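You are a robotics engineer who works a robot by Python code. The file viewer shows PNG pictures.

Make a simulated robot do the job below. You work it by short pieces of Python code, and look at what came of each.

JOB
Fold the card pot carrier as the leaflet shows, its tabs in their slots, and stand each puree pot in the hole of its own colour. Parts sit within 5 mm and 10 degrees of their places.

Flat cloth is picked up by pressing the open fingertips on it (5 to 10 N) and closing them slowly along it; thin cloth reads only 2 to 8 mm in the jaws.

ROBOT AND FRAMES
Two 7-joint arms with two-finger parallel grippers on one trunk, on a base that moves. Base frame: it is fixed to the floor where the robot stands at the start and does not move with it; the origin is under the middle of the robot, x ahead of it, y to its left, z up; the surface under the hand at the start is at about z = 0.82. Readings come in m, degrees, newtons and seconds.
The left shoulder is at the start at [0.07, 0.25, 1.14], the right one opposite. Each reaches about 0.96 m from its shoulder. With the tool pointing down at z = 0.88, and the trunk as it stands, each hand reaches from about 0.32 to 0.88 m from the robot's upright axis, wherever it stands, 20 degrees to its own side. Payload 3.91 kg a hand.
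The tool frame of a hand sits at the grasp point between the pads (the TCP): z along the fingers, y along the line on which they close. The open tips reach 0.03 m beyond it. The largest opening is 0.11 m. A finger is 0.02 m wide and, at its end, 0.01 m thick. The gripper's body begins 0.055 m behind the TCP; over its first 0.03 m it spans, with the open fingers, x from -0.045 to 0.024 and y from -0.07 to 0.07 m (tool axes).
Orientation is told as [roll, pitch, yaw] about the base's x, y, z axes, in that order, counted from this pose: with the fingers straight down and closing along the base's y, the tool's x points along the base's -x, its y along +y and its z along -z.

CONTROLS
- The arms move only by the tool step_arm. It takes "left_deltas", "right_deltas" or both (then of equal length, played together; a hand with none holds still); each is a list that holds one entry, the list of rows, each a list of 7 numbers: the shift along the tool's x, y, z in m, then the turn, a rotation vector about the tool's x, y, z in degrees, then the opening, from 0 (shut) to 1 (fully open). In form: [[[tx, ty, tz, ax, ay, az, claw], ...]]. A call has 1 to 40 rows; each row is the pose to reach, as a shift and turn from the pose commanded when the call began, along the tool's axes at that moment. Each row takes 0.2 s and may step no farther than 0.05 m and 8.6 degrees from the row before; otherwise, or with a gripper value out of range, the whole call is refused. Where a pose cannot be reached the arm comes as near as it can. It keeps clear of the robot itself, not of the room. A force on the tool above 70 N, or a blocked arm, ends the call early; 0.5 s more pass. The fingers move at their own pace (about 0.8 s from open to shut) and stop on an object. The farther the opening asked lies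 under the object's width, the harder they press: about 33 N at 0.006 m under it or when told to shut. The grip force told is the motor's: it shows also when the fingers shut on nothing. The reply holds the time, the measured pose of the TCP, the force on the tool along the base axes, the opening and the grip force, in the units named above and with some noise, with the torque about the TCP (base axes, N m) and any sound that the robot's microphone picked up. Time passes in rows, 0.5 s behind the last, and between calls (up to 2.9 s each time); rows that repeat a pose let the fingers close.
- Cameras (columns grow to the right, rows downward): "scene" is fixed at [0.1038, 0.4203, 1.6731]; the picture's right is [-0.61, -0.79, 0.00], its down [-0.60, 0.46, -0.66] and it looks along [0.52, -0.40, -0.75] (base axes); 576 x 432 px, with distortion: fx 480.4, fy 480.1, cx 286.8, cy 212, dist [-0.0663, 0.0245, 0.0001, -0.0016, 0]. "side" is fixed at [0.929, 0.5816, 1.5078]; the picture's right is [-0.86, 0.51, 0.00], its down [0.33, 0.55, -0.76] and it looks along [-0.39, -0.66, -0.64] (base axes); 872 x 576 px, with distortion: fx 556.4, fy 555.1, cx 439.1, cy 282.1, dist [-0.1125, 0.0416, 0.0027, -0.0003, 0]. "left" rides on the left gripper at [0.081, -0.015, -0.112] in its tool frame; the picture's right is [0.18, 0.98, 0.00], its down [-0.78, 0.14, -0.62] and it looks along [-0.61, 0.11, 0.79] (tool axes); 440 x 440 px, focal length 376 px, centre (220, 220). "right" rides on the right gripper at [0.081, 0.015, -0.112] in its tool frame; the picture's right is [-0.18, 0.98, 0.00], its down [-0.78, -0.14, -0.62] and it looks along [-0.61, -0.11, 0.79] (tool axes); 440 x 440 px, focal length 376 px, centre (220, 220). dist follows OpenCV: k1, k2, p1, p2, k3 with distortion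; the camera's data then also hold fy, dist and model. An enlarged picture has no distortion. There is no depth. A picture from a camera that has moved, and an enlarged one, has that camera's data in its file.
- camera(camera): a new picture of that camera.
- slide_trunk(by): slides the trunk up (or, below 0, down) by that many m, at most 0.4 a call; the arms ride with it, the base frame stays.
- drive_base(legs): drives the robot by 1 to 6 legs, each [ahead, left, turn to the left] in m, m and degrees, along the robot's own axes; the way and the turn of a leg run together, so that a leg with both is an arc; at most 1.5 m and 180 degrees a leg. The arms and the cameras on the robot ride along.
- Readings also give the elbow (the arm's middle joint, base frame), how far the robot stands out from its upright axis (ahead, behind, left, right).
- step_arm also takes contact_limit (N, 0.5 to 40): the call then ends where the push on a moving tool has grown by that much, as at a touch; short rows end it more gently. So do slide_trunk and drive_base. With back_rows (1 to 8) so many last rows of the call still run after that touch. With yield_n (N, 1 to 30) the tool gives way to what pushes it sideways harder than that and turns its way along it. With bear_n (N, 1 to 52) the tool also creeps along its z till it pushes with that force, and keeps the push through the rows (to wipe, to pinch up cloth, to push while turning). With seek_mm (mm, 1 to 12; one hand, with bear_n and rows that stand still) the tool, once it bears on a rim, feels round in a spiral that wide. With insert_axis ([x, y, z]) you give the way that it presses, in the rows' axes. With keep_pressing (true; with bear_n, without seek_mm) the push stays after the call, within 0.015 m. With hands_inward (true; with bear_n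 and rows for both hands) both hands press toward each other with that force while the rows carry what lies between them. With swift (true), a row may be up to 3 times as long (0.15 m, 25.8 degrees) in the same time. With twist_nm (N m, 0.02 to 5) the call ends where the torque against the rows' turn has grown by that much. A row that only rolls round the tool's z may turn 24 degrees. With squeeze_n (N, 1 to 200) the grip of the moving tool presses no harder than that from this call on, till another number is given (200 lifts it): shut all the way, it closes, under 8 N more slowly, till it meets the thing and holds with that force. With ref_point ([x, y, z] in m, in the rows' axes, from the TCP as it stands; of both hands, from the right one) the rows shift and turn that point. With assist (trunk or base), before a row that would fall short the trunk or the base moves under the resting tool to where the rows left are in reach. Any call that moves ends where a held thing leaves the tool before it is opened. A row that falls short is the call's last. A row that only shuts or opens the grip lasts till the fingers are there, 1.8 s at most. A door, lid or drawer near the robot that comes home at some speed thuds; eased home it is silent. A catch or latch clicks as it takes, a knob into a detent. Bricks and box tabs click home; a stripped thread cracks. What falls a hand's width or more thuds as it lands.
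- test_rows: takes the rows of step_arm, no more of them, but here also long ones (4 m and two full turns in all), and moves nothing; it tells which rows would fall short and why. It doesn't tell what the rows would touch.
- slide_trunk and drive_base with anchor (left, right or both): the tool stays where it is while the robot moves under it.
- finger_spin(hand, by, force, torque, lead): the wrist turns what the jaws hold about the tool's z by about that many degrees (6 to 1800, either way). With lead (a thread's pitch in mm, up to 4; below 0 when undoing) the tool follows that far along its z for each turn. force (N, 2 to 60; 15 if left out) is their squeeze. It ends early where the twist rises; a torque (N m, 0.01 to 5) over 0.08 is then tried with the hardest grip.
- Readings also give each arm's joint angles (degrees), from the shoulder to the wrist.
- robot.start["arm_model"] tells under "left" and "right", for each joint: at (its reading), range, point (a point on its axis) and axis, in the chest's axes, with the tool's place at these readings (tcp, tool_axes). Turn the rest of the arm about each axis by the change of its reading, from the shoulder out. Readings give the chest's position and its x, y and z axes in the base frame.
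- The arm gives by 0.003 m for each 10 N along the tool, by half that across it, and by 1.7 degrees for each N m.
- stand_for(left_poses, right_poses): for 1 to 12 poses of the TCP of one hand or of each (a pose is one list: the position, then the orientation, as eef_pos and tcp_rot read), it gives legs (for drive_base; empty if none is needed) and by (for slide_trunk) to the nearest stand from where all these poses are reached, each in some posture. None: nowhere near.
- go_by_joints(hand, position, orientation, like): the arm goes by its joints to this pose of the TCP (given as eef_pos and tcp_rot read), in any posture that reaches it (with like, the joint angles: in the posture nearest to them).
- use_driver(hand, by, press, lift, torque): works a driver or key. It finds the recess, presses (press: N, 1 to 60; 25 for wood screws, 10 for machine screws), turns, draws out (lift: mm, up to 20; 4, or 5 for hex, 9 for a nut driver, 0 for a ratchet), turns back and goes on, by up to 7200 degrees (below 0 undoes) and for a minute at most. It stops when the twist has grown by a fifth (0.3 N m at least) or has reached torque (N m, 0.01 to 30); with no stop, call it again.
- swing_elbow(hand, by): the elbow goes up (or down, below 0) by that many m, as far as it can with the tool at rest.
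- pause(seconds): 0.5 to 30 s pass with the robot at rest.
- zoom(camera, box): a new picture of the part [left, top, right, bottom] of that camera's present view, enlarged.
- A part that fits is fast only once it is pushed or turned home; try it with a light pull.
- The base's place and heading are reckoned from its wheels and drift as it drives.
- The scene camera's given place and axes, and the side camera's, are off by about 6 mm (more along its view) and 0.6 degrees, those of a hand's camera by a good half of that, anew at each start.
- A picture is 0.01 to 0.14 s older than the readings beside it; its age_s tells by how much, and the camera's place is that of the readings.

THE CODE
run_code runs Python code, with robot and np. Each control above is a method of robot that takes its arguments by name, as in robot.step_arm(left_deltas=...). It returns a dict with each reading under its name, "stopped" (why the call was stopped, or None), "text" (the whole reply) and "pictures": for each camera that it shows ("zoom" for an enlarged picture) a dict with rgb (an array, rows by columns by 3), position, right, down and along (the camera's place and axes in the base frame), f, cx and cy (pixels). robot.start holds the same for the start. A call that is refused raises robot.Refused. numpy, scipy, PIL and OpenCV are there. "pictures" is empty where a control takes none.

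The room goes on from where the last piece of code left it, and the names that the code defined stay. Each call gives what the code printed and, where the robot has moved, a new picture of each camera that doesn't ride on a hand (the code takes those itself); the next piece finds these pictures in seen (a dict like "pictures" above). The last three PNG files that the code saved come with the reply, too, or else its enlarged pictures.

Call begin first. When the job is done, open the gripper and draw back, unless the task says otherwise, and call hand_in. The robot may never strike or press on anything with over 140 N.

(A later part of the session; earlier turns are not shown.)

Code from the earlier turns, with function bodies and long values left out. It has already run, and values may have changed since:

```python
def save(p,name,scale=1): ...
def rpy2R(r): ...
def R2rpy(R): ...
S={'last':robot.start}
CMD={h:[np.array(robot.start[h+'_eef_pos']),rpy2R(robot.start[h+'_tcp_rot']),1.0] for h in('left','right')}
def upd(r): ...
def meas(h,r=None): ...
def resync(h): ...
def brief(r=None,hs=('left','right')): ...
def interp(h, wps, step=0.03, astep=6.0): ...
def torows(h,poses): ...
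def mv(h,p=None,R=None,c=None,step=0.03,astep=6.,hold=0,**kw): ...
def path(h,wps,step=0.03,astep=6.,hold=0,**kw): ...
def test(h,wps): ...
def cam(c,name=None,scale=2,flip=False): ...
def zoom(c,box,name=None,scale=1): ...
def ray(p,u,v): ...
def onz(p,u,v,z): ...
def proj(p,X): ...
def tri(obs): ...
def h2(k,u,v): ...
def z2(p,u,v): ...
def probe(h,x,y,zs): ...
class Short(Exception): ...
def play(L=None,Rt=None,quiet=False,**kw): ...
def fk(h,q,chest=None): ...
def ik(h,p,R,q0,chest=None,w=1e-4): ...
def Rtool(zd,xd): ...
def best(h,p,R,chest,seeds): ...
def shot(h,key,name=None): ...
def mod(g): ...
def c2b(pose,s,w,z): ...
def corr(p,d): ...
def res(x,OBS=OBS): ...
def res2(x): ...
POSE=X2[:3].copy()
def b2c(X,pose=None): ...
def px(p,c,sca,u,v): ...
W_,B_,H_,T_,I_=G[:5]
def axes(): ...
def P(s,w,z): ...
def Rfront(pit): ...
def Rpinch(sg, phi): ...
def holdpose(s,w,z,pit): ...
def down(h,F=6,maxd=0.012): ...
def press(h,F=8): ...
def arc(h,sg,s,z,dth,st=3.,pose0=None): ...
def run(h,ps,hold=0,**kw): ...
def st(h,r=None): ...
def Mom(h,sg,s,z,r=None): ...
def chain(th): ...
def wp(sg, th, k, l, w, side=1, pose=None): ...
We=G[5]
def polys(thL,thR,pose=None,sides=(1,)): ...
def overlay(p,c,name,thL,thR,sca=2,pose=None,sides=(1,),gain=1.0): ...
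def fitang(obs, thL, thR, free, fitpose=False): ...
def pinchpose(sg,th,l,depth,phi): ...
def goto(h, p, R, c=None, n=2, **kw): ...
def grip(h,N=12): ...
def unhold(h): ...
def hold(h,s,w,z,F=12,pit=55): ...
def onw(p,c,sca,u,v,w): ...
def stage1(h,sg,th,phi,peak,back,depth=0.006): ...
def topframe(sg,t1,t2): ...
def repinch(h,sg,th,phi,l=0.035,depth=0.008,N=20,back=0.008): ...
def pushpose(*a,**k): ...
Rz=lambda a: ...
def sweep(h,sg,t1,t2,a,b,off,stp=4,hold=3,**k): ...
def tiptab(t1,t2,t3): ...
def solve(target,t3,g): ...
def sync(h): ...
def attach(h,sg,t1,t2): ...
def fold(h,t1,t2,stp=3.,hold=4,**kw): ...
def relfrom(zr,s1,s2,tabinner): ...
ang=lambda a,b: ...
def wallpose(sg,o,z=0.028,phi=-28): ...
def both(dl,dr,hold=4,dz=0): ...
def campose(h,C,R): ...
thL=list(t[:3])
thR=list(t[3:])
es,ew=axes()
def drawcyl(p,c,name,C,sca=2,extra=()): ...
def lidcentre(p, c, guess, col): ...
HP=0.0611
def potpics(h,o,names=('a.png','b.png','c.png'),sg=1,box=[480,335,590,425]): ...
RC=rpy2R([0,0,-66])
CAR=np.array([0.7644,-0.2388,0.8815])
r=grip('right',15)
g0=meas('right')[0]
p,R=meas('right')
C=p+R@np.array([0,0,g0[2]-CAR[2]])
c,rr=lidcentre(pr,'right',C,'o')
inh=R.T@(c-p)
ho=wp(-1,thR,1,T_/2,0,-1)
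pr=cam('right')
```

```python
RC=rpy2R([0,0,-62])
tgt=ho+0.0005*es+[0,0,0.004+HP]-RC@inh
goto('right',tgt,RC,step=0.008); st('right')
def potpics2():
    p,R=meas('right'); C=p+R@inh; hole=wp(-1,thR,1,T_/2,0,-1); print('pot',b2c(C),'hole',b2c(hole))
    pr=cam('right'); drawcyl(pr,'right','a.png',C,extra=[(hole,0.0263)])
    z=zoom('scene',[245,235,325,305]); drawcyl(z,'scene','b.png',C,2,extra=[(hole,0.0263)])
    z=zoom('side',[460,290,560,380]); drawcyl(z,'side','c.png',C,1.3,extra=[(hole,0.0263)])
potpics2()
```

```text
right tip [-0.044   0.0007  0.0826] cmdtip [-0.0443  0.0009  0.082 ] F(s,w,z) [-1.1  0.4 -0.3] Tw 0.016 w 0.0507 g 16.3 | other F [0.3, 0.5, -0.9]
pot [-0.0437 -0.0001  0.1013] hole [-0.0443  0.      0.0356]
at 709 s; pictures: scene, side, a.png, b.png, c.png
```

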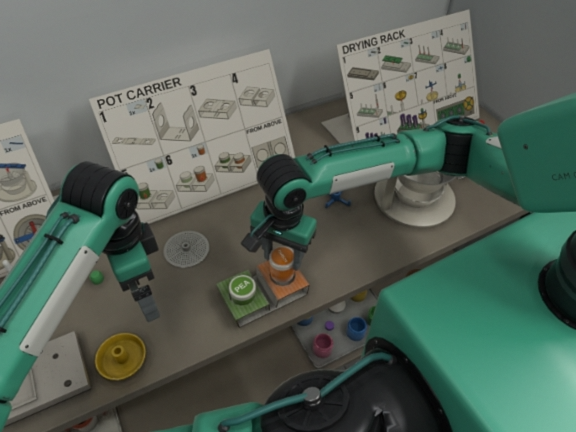

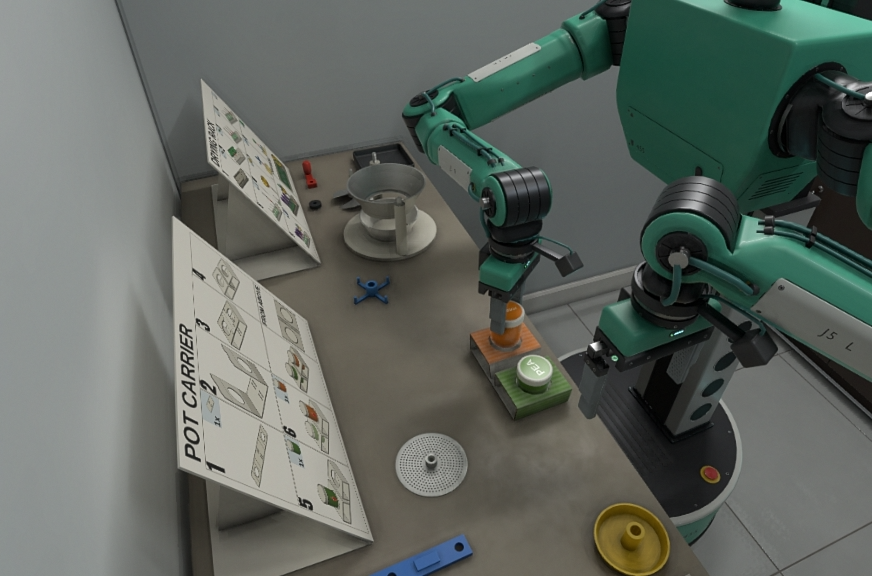

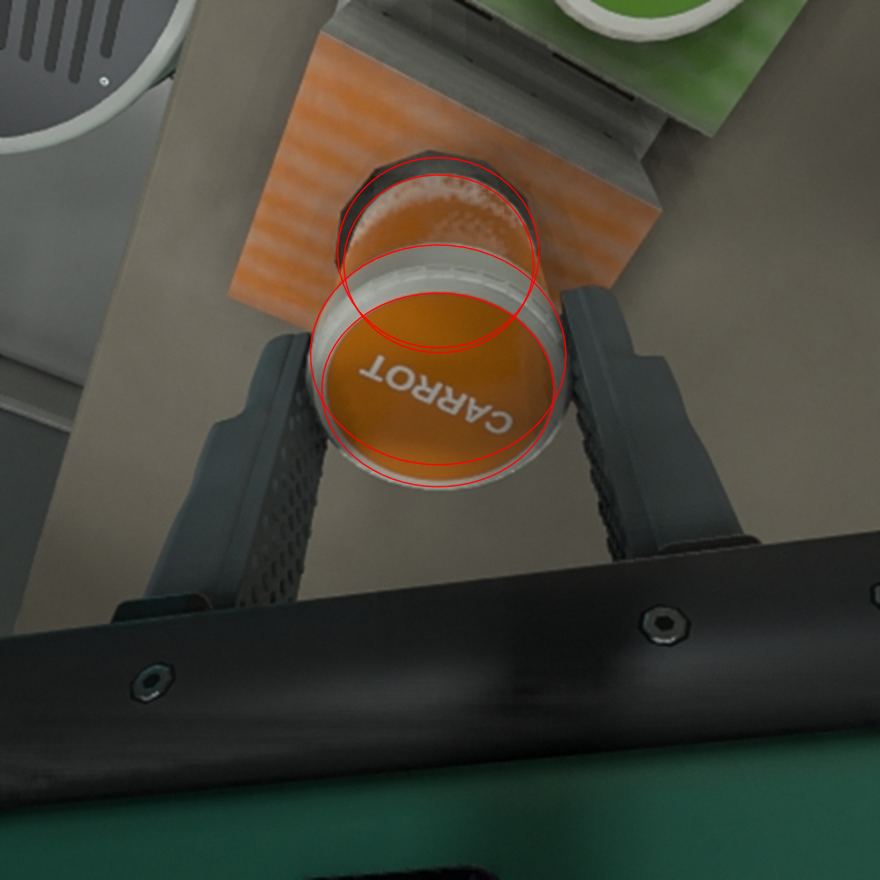

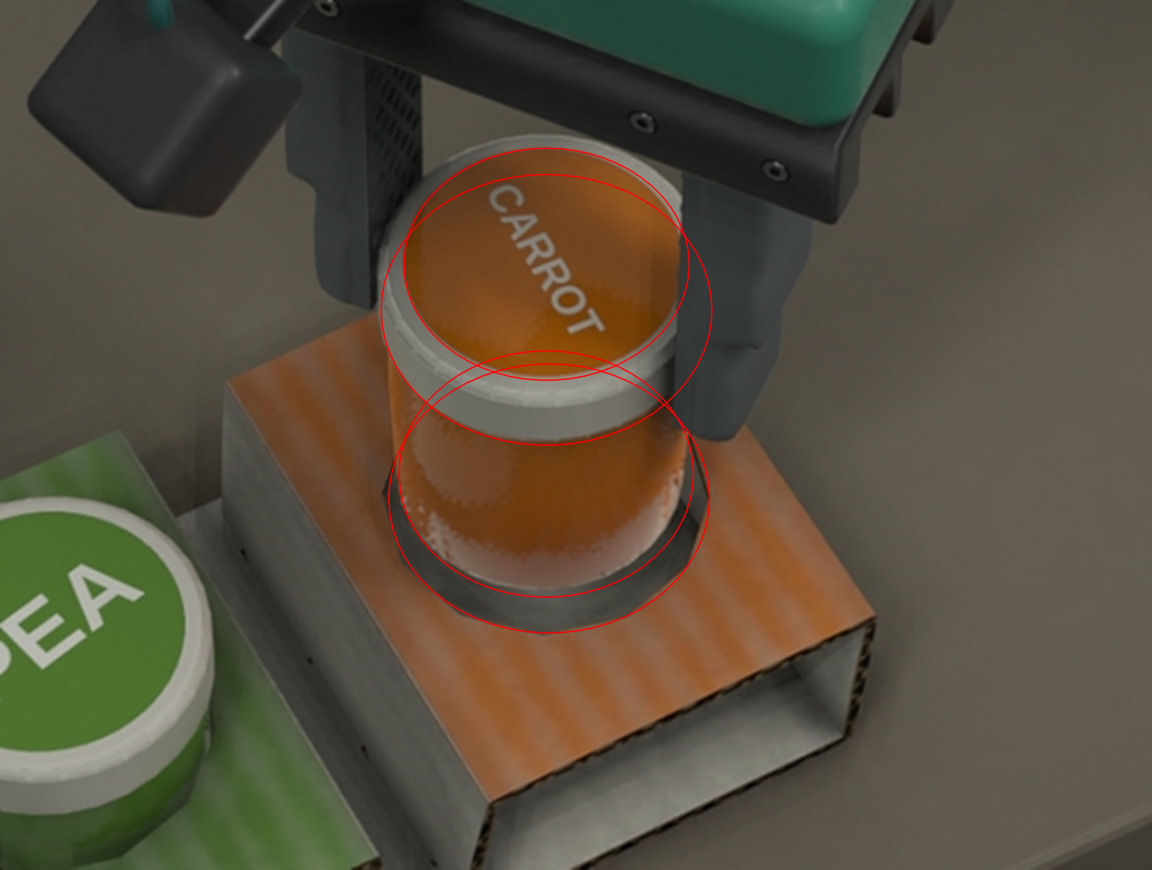

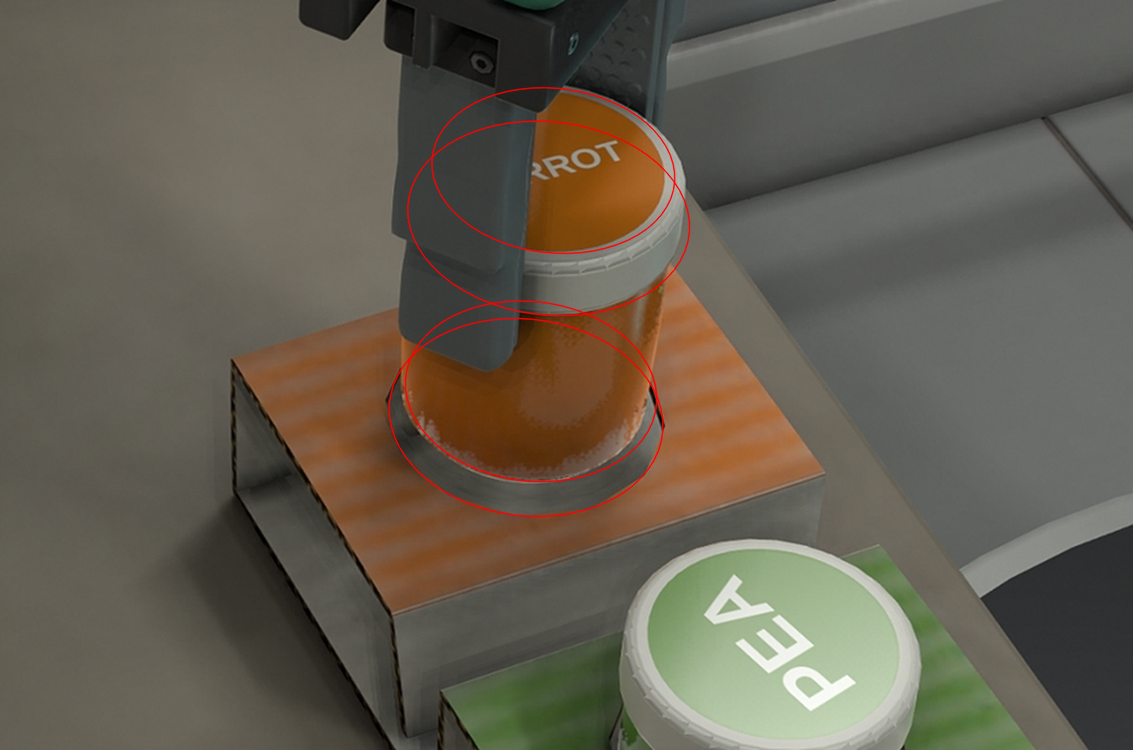

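```python
r=mv('right',CMD['right'][0]-[0,0,0.022]-0.0006*ew,step=0.002,contact_limit=4,quiet=True); print(r['stopped']); st('right')
assert not r['stopped']
mv('right',CMD['right'][0]+0.0006*es,step=0.001,hold=2,quiet=True); st('right')
r=mv('right',CMD['right'][0]-[0,0,0.021],step=0.0015,contact_limit=2.5,quiet=True); print(r['stopped']); mv('right',hold=3,quiet=True); st('right')
p,R=meas('right'); zt=b2c(p+R@inh)[2]; print('pot top',zt)
assert zt<0.0655
mv('right',c=0.66,hold=5,quiet=True); st('right')
mv('right',CMD['right'][0]+[0,0,0.08],step=0.015,quiet=True)
mv('right',P(-0.22,-0.04,0.24),rpy2R([0,0,-20]),1.0,hold=2); sync('right')
zc_=zoom('scene',[210,245,320,330]);save(zc_,'a.png',2)
zs=zoom('side',[460,305,590,425]);save(zs,'b.png',1.5)
```

```text
None
right tip [-0.0436  0.0007  0.0598] cmdtip [-0.0443  0.0003  0.06  ] F(s,w,z) [-0.7  0.2 -0.7] Tw -0.016 w 0.0507 g 16.0 | other F [0.6, 0.1, -0.3]
right tip [-0.0435  0.0006  0.0598] cmdtip [-0.0437  0.0003  0.06  ] F(s,w,z) [ 0.4  0.3 -1.1] Tw -0.005 w 0.0507 g 16.0 | other F [0.5, 0.7, 0.2]
stopped in row 12 (right hand): the force on the tool changed by as much as was asked; the commanded pose now lies on the row's line, as far along as the tool got
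right tip [-0.0432  0.0006  0.0446] cmdtip [-0.0432  0.0006  0.0446] F(s,w,z) [-0.   0.4  0.1] Tw -0.014 w 0.0507 g 16.2 | other F [0.5, 0.4, -0.4]
pot top 0.06330107869406532
right tip [-0.0436  0.0003  0.0448] cmdtip [-0.0432  0.0006  0.0446] F(s,w,z) [-0.5 -0.7  0.3] Tw -0.003 w 0.0729 g 0.0 | other F [0.1, -0.6, 0.1]
right t 722.0 p [0.4667, -0.07, 1.0633] rot [0.0, -0.5, -20.4] F [-0.3, -0.1, 0.2] T [0.01, 0.0, -0.01] w 0.1097 g 0.1
at 723 s; pictures: scene, side, a.png, b.png
```

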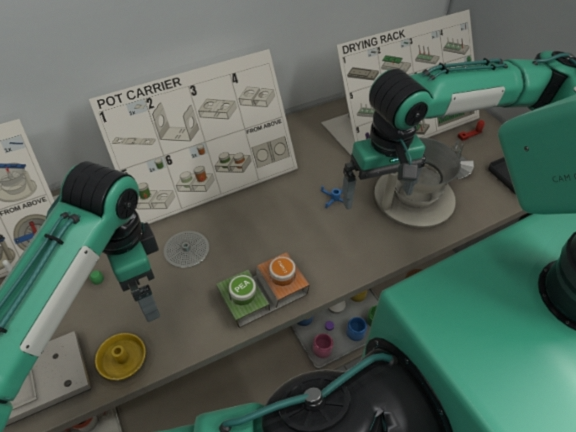

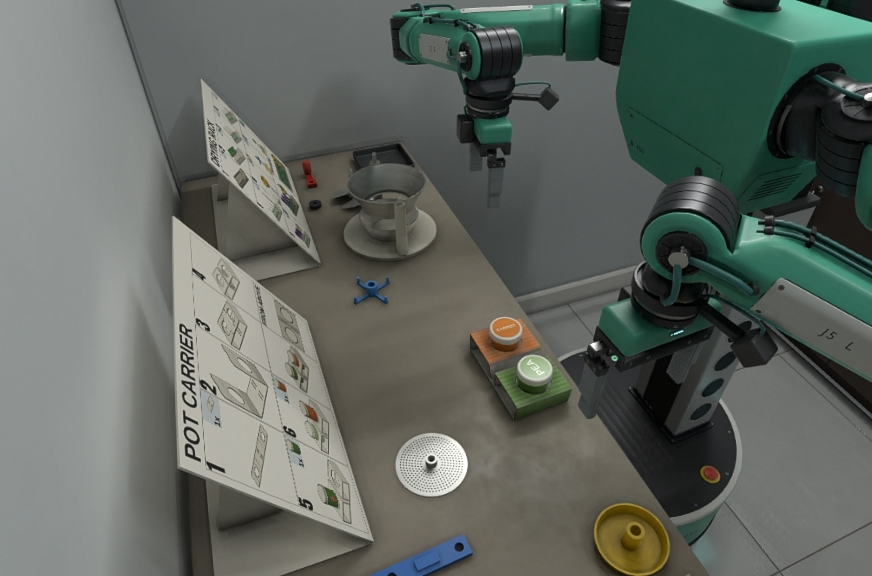

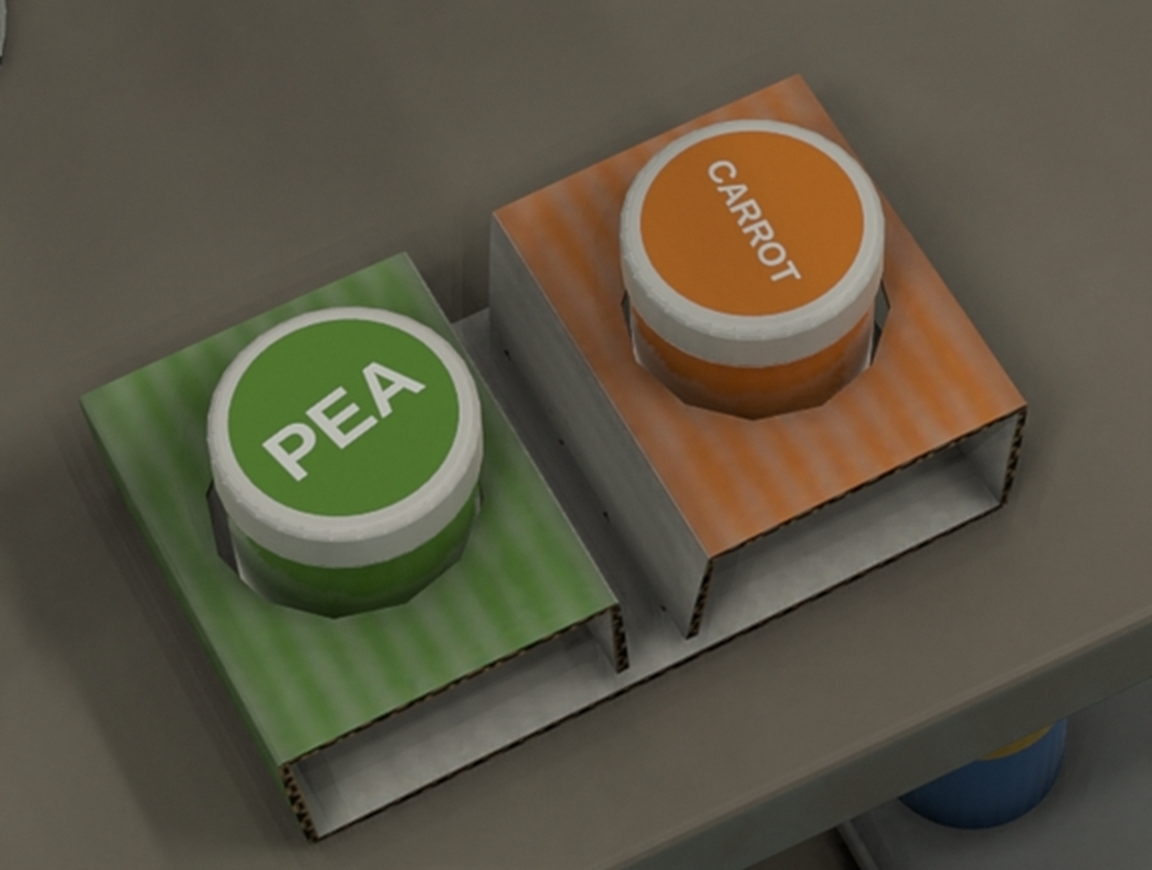

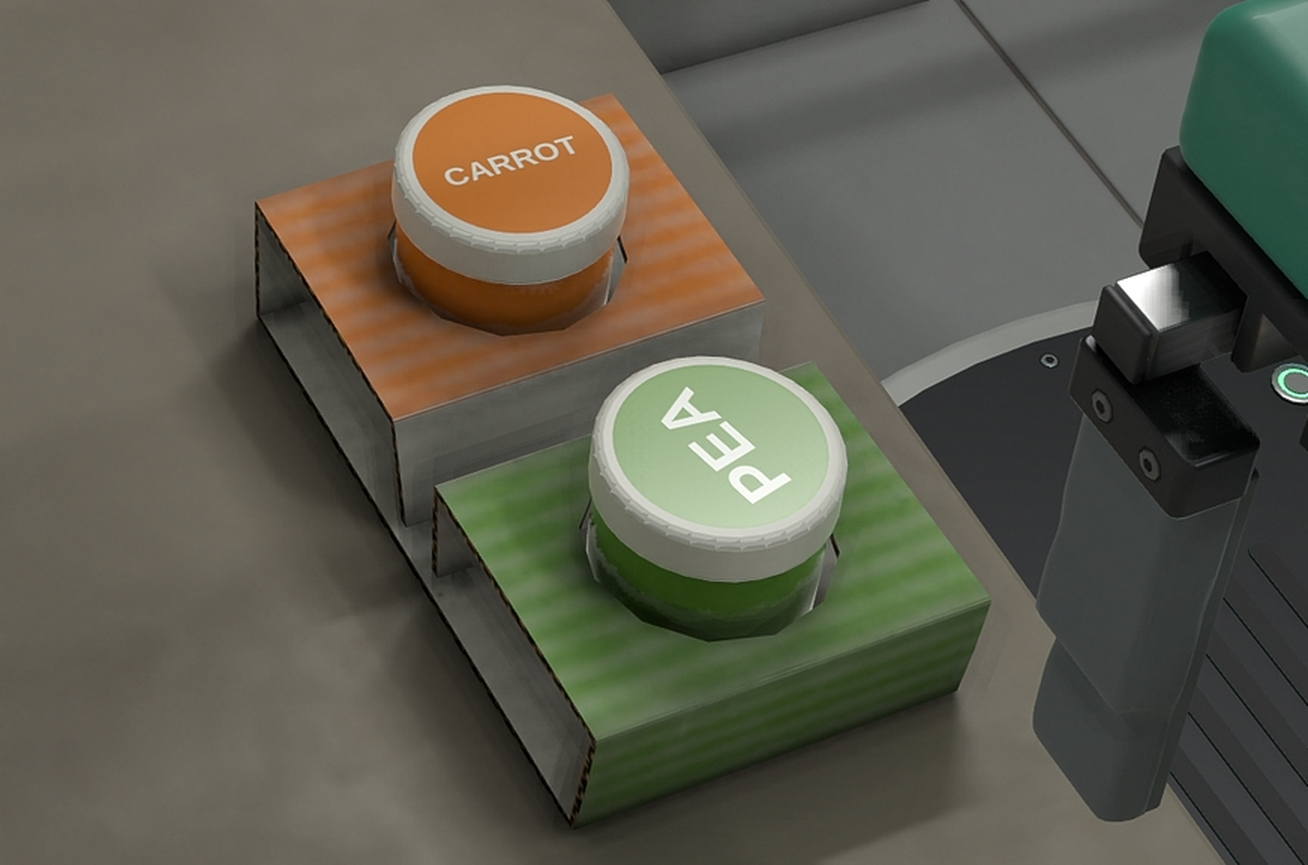

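```python
r=upd(robot.slide_trunk(by=0.08)); r=upd(robot.drive_base(legs=[[-0.12,0,0]])); print(r['stopped']); r=upd(robot.pause(seconds=10)); brief()
zc2=zoom('scene',[210,245,320,330]);save(zc2,'a.png',2)
zs2=zoom('side',[460,305,590,425]);save(zs2,'b.png',1.5)
obs=[(zs2,'side',1.5,(256,202),(-1,1,0,W_/2,-1)),(zs2,'side',1.5,(611,93),(-1,1,0,-W_/2,-1)),(zs2,'side',1.5,(395,420),(-1,1,T_,W_/2,-1)),(zs2,'side',1.5,(763,298),(-1,1,T_,-W_/2,-1)),(zs2,'side',1.5,(407,526),(-1,2,I_,We/2,-1)),
(zs2,'side',1.5,(438,486),(1,1,T_,W_/2,-1)),(zs2,'side',1.5,(811,362),(1,1,T_,-W_/2,-1)),(zs2,'side',1.5,(595,736),(1,1,0,W_/2,-1)),(zs2,'side',1.5,(990,597),(1,1,0,-W_/2,-1)),(zs2,'side',1.5,(578,822),(1,0,0,W_/2,-1)),(zs2,'side',1.5,(958,688),(1,0,0,-W_/2,-1)),(zs2,'side',1.5,(439,576),(1,2,I_,We/2,1)),
(zc2,'scene',2,(798,73),(-1,1,0,W_/2,-1)),(zc2,'scene',2,(1026,404),(-1,1,0,-W_/2,-1)),(zc2,'scene',2,(494,212),(-1,1,T_,W_/2,-1)),(zc2,'scene',2,(710,558),(-1,1,T_,-W_/2,-1)),(zc2,'scene',2,(405,252),(1,1,T_,W_/2,-1)),(zc2,'scene',2,(616,602),(1,1,T_,-W_/2,-1)),(zc2,'scene',2,(81,398),(1,1,0,W_/2,-1)),(zc2,'scene',2,(284,765),(1,1,0,-W_/2,-1)),(zc2,'scene',2,(1005,504),(-1,0,0,-W_/2,-1)),(zc2,'scene',2,(312,838),(1,0,0,-W_/2,-1))]
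t,po=fitang(obs,thL,thR,[0,1,2,3,4,5],True); POSE[:]=po
for n,a,b in[('pea',(719,445),(344,419)),('carrot',(512,162),(752,223))]:
    X,e=tri([px(zs2,'side',1.5,*a),px(zc2,'scene',2,*b)]); print(n,b2c(X),'nominal s',B_-T_/2)
print(np.abs(np.asarray(zc2['rgb'],float)-np.asarray(zc_['rgb'],float)).mean())
```

```text
None
left t 736.3 p [0.4385, 0.3805, 1.1315] rot [0.3, -0.3, -97.9] F [0.5, 0.1, -0.4] T [-0.01, 0.01, 0.01] w 0.1095 g 0.1
right t 736.3 p [0.3448, -0.0509, 1.1412] rot [0.1, -0.3, -20.3] F [1.1, -0.5, 0.1] T [0.01, 0.01, 0.02] w 0.1097 g 0.0
angles [82.7 97.1 84.  86.8 94.1 85.2] pose [ 0.5381  0.1409 -8.2078] res [ 3.2  0.8  2.5  1.7 -0.7 -0.7  1.1  0.9 -2.   1.4  1.6  1.1  3.9  0.4  2.2  0.6  0.1 -0.7 -2.1  8.  -0.2  3.  -1.5  0.9 -1.6  1.8 -2.2 -0.8  3.6
 -0.   3.8 -2.2 -2.7 -0.2 -1.1 -1.3  3.8 -2.9  0.5 -4.   9.  -5.2 -0.3  5.2]
pea [ 0.0448 -0.0002  0.0635] nominal s 0.042352496995363004
carrot [-0.044   0.0012  0.0639] nominal s 0.042352496995363004
5.748736164325245
at 736 s; pictures: scene, side, a.png, b.png
```

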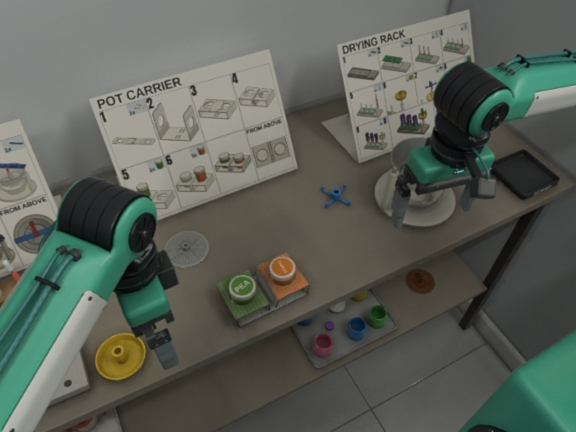

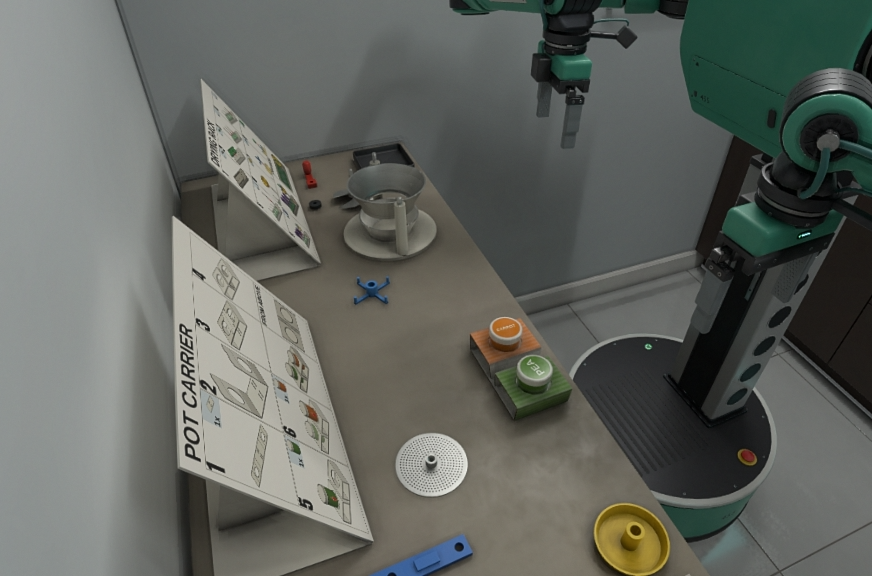

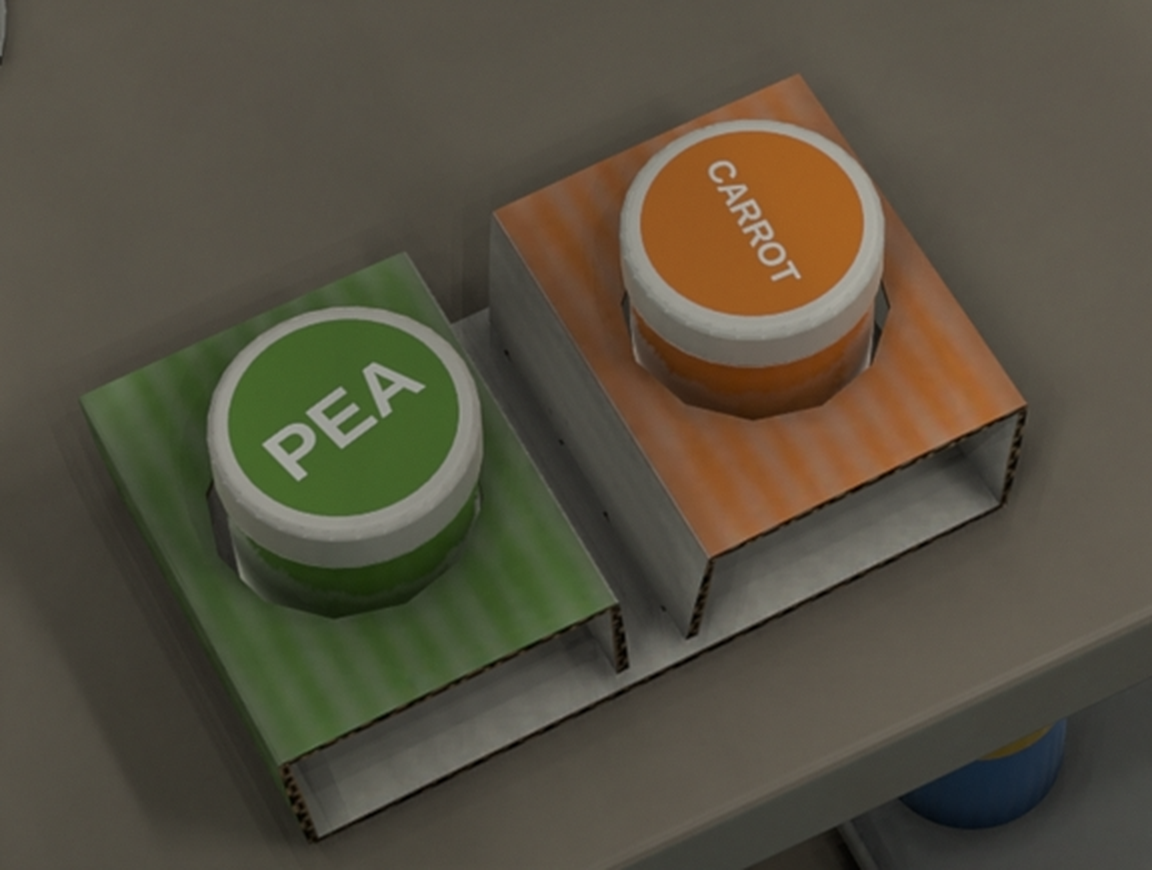

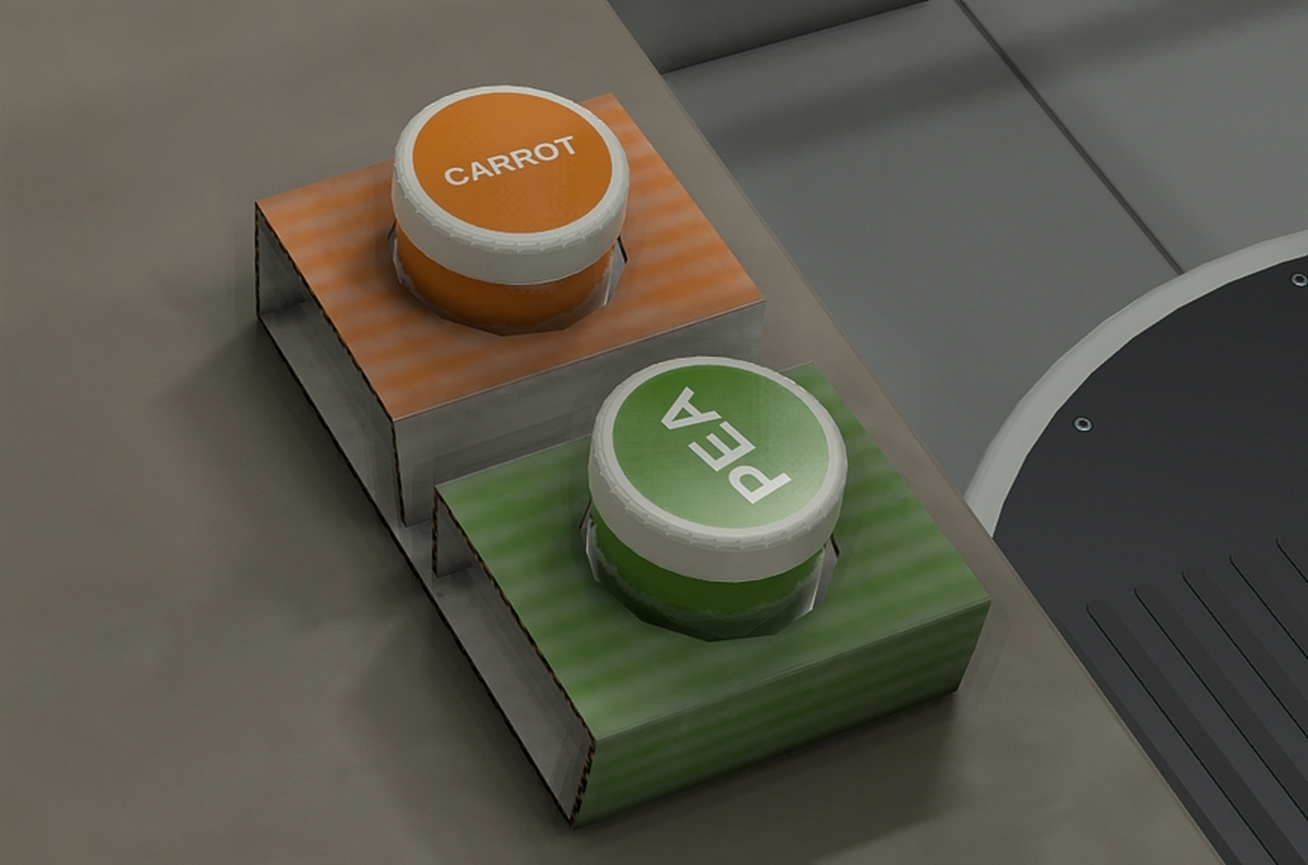

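Request:
hand_in()

```text
Handed in.
```

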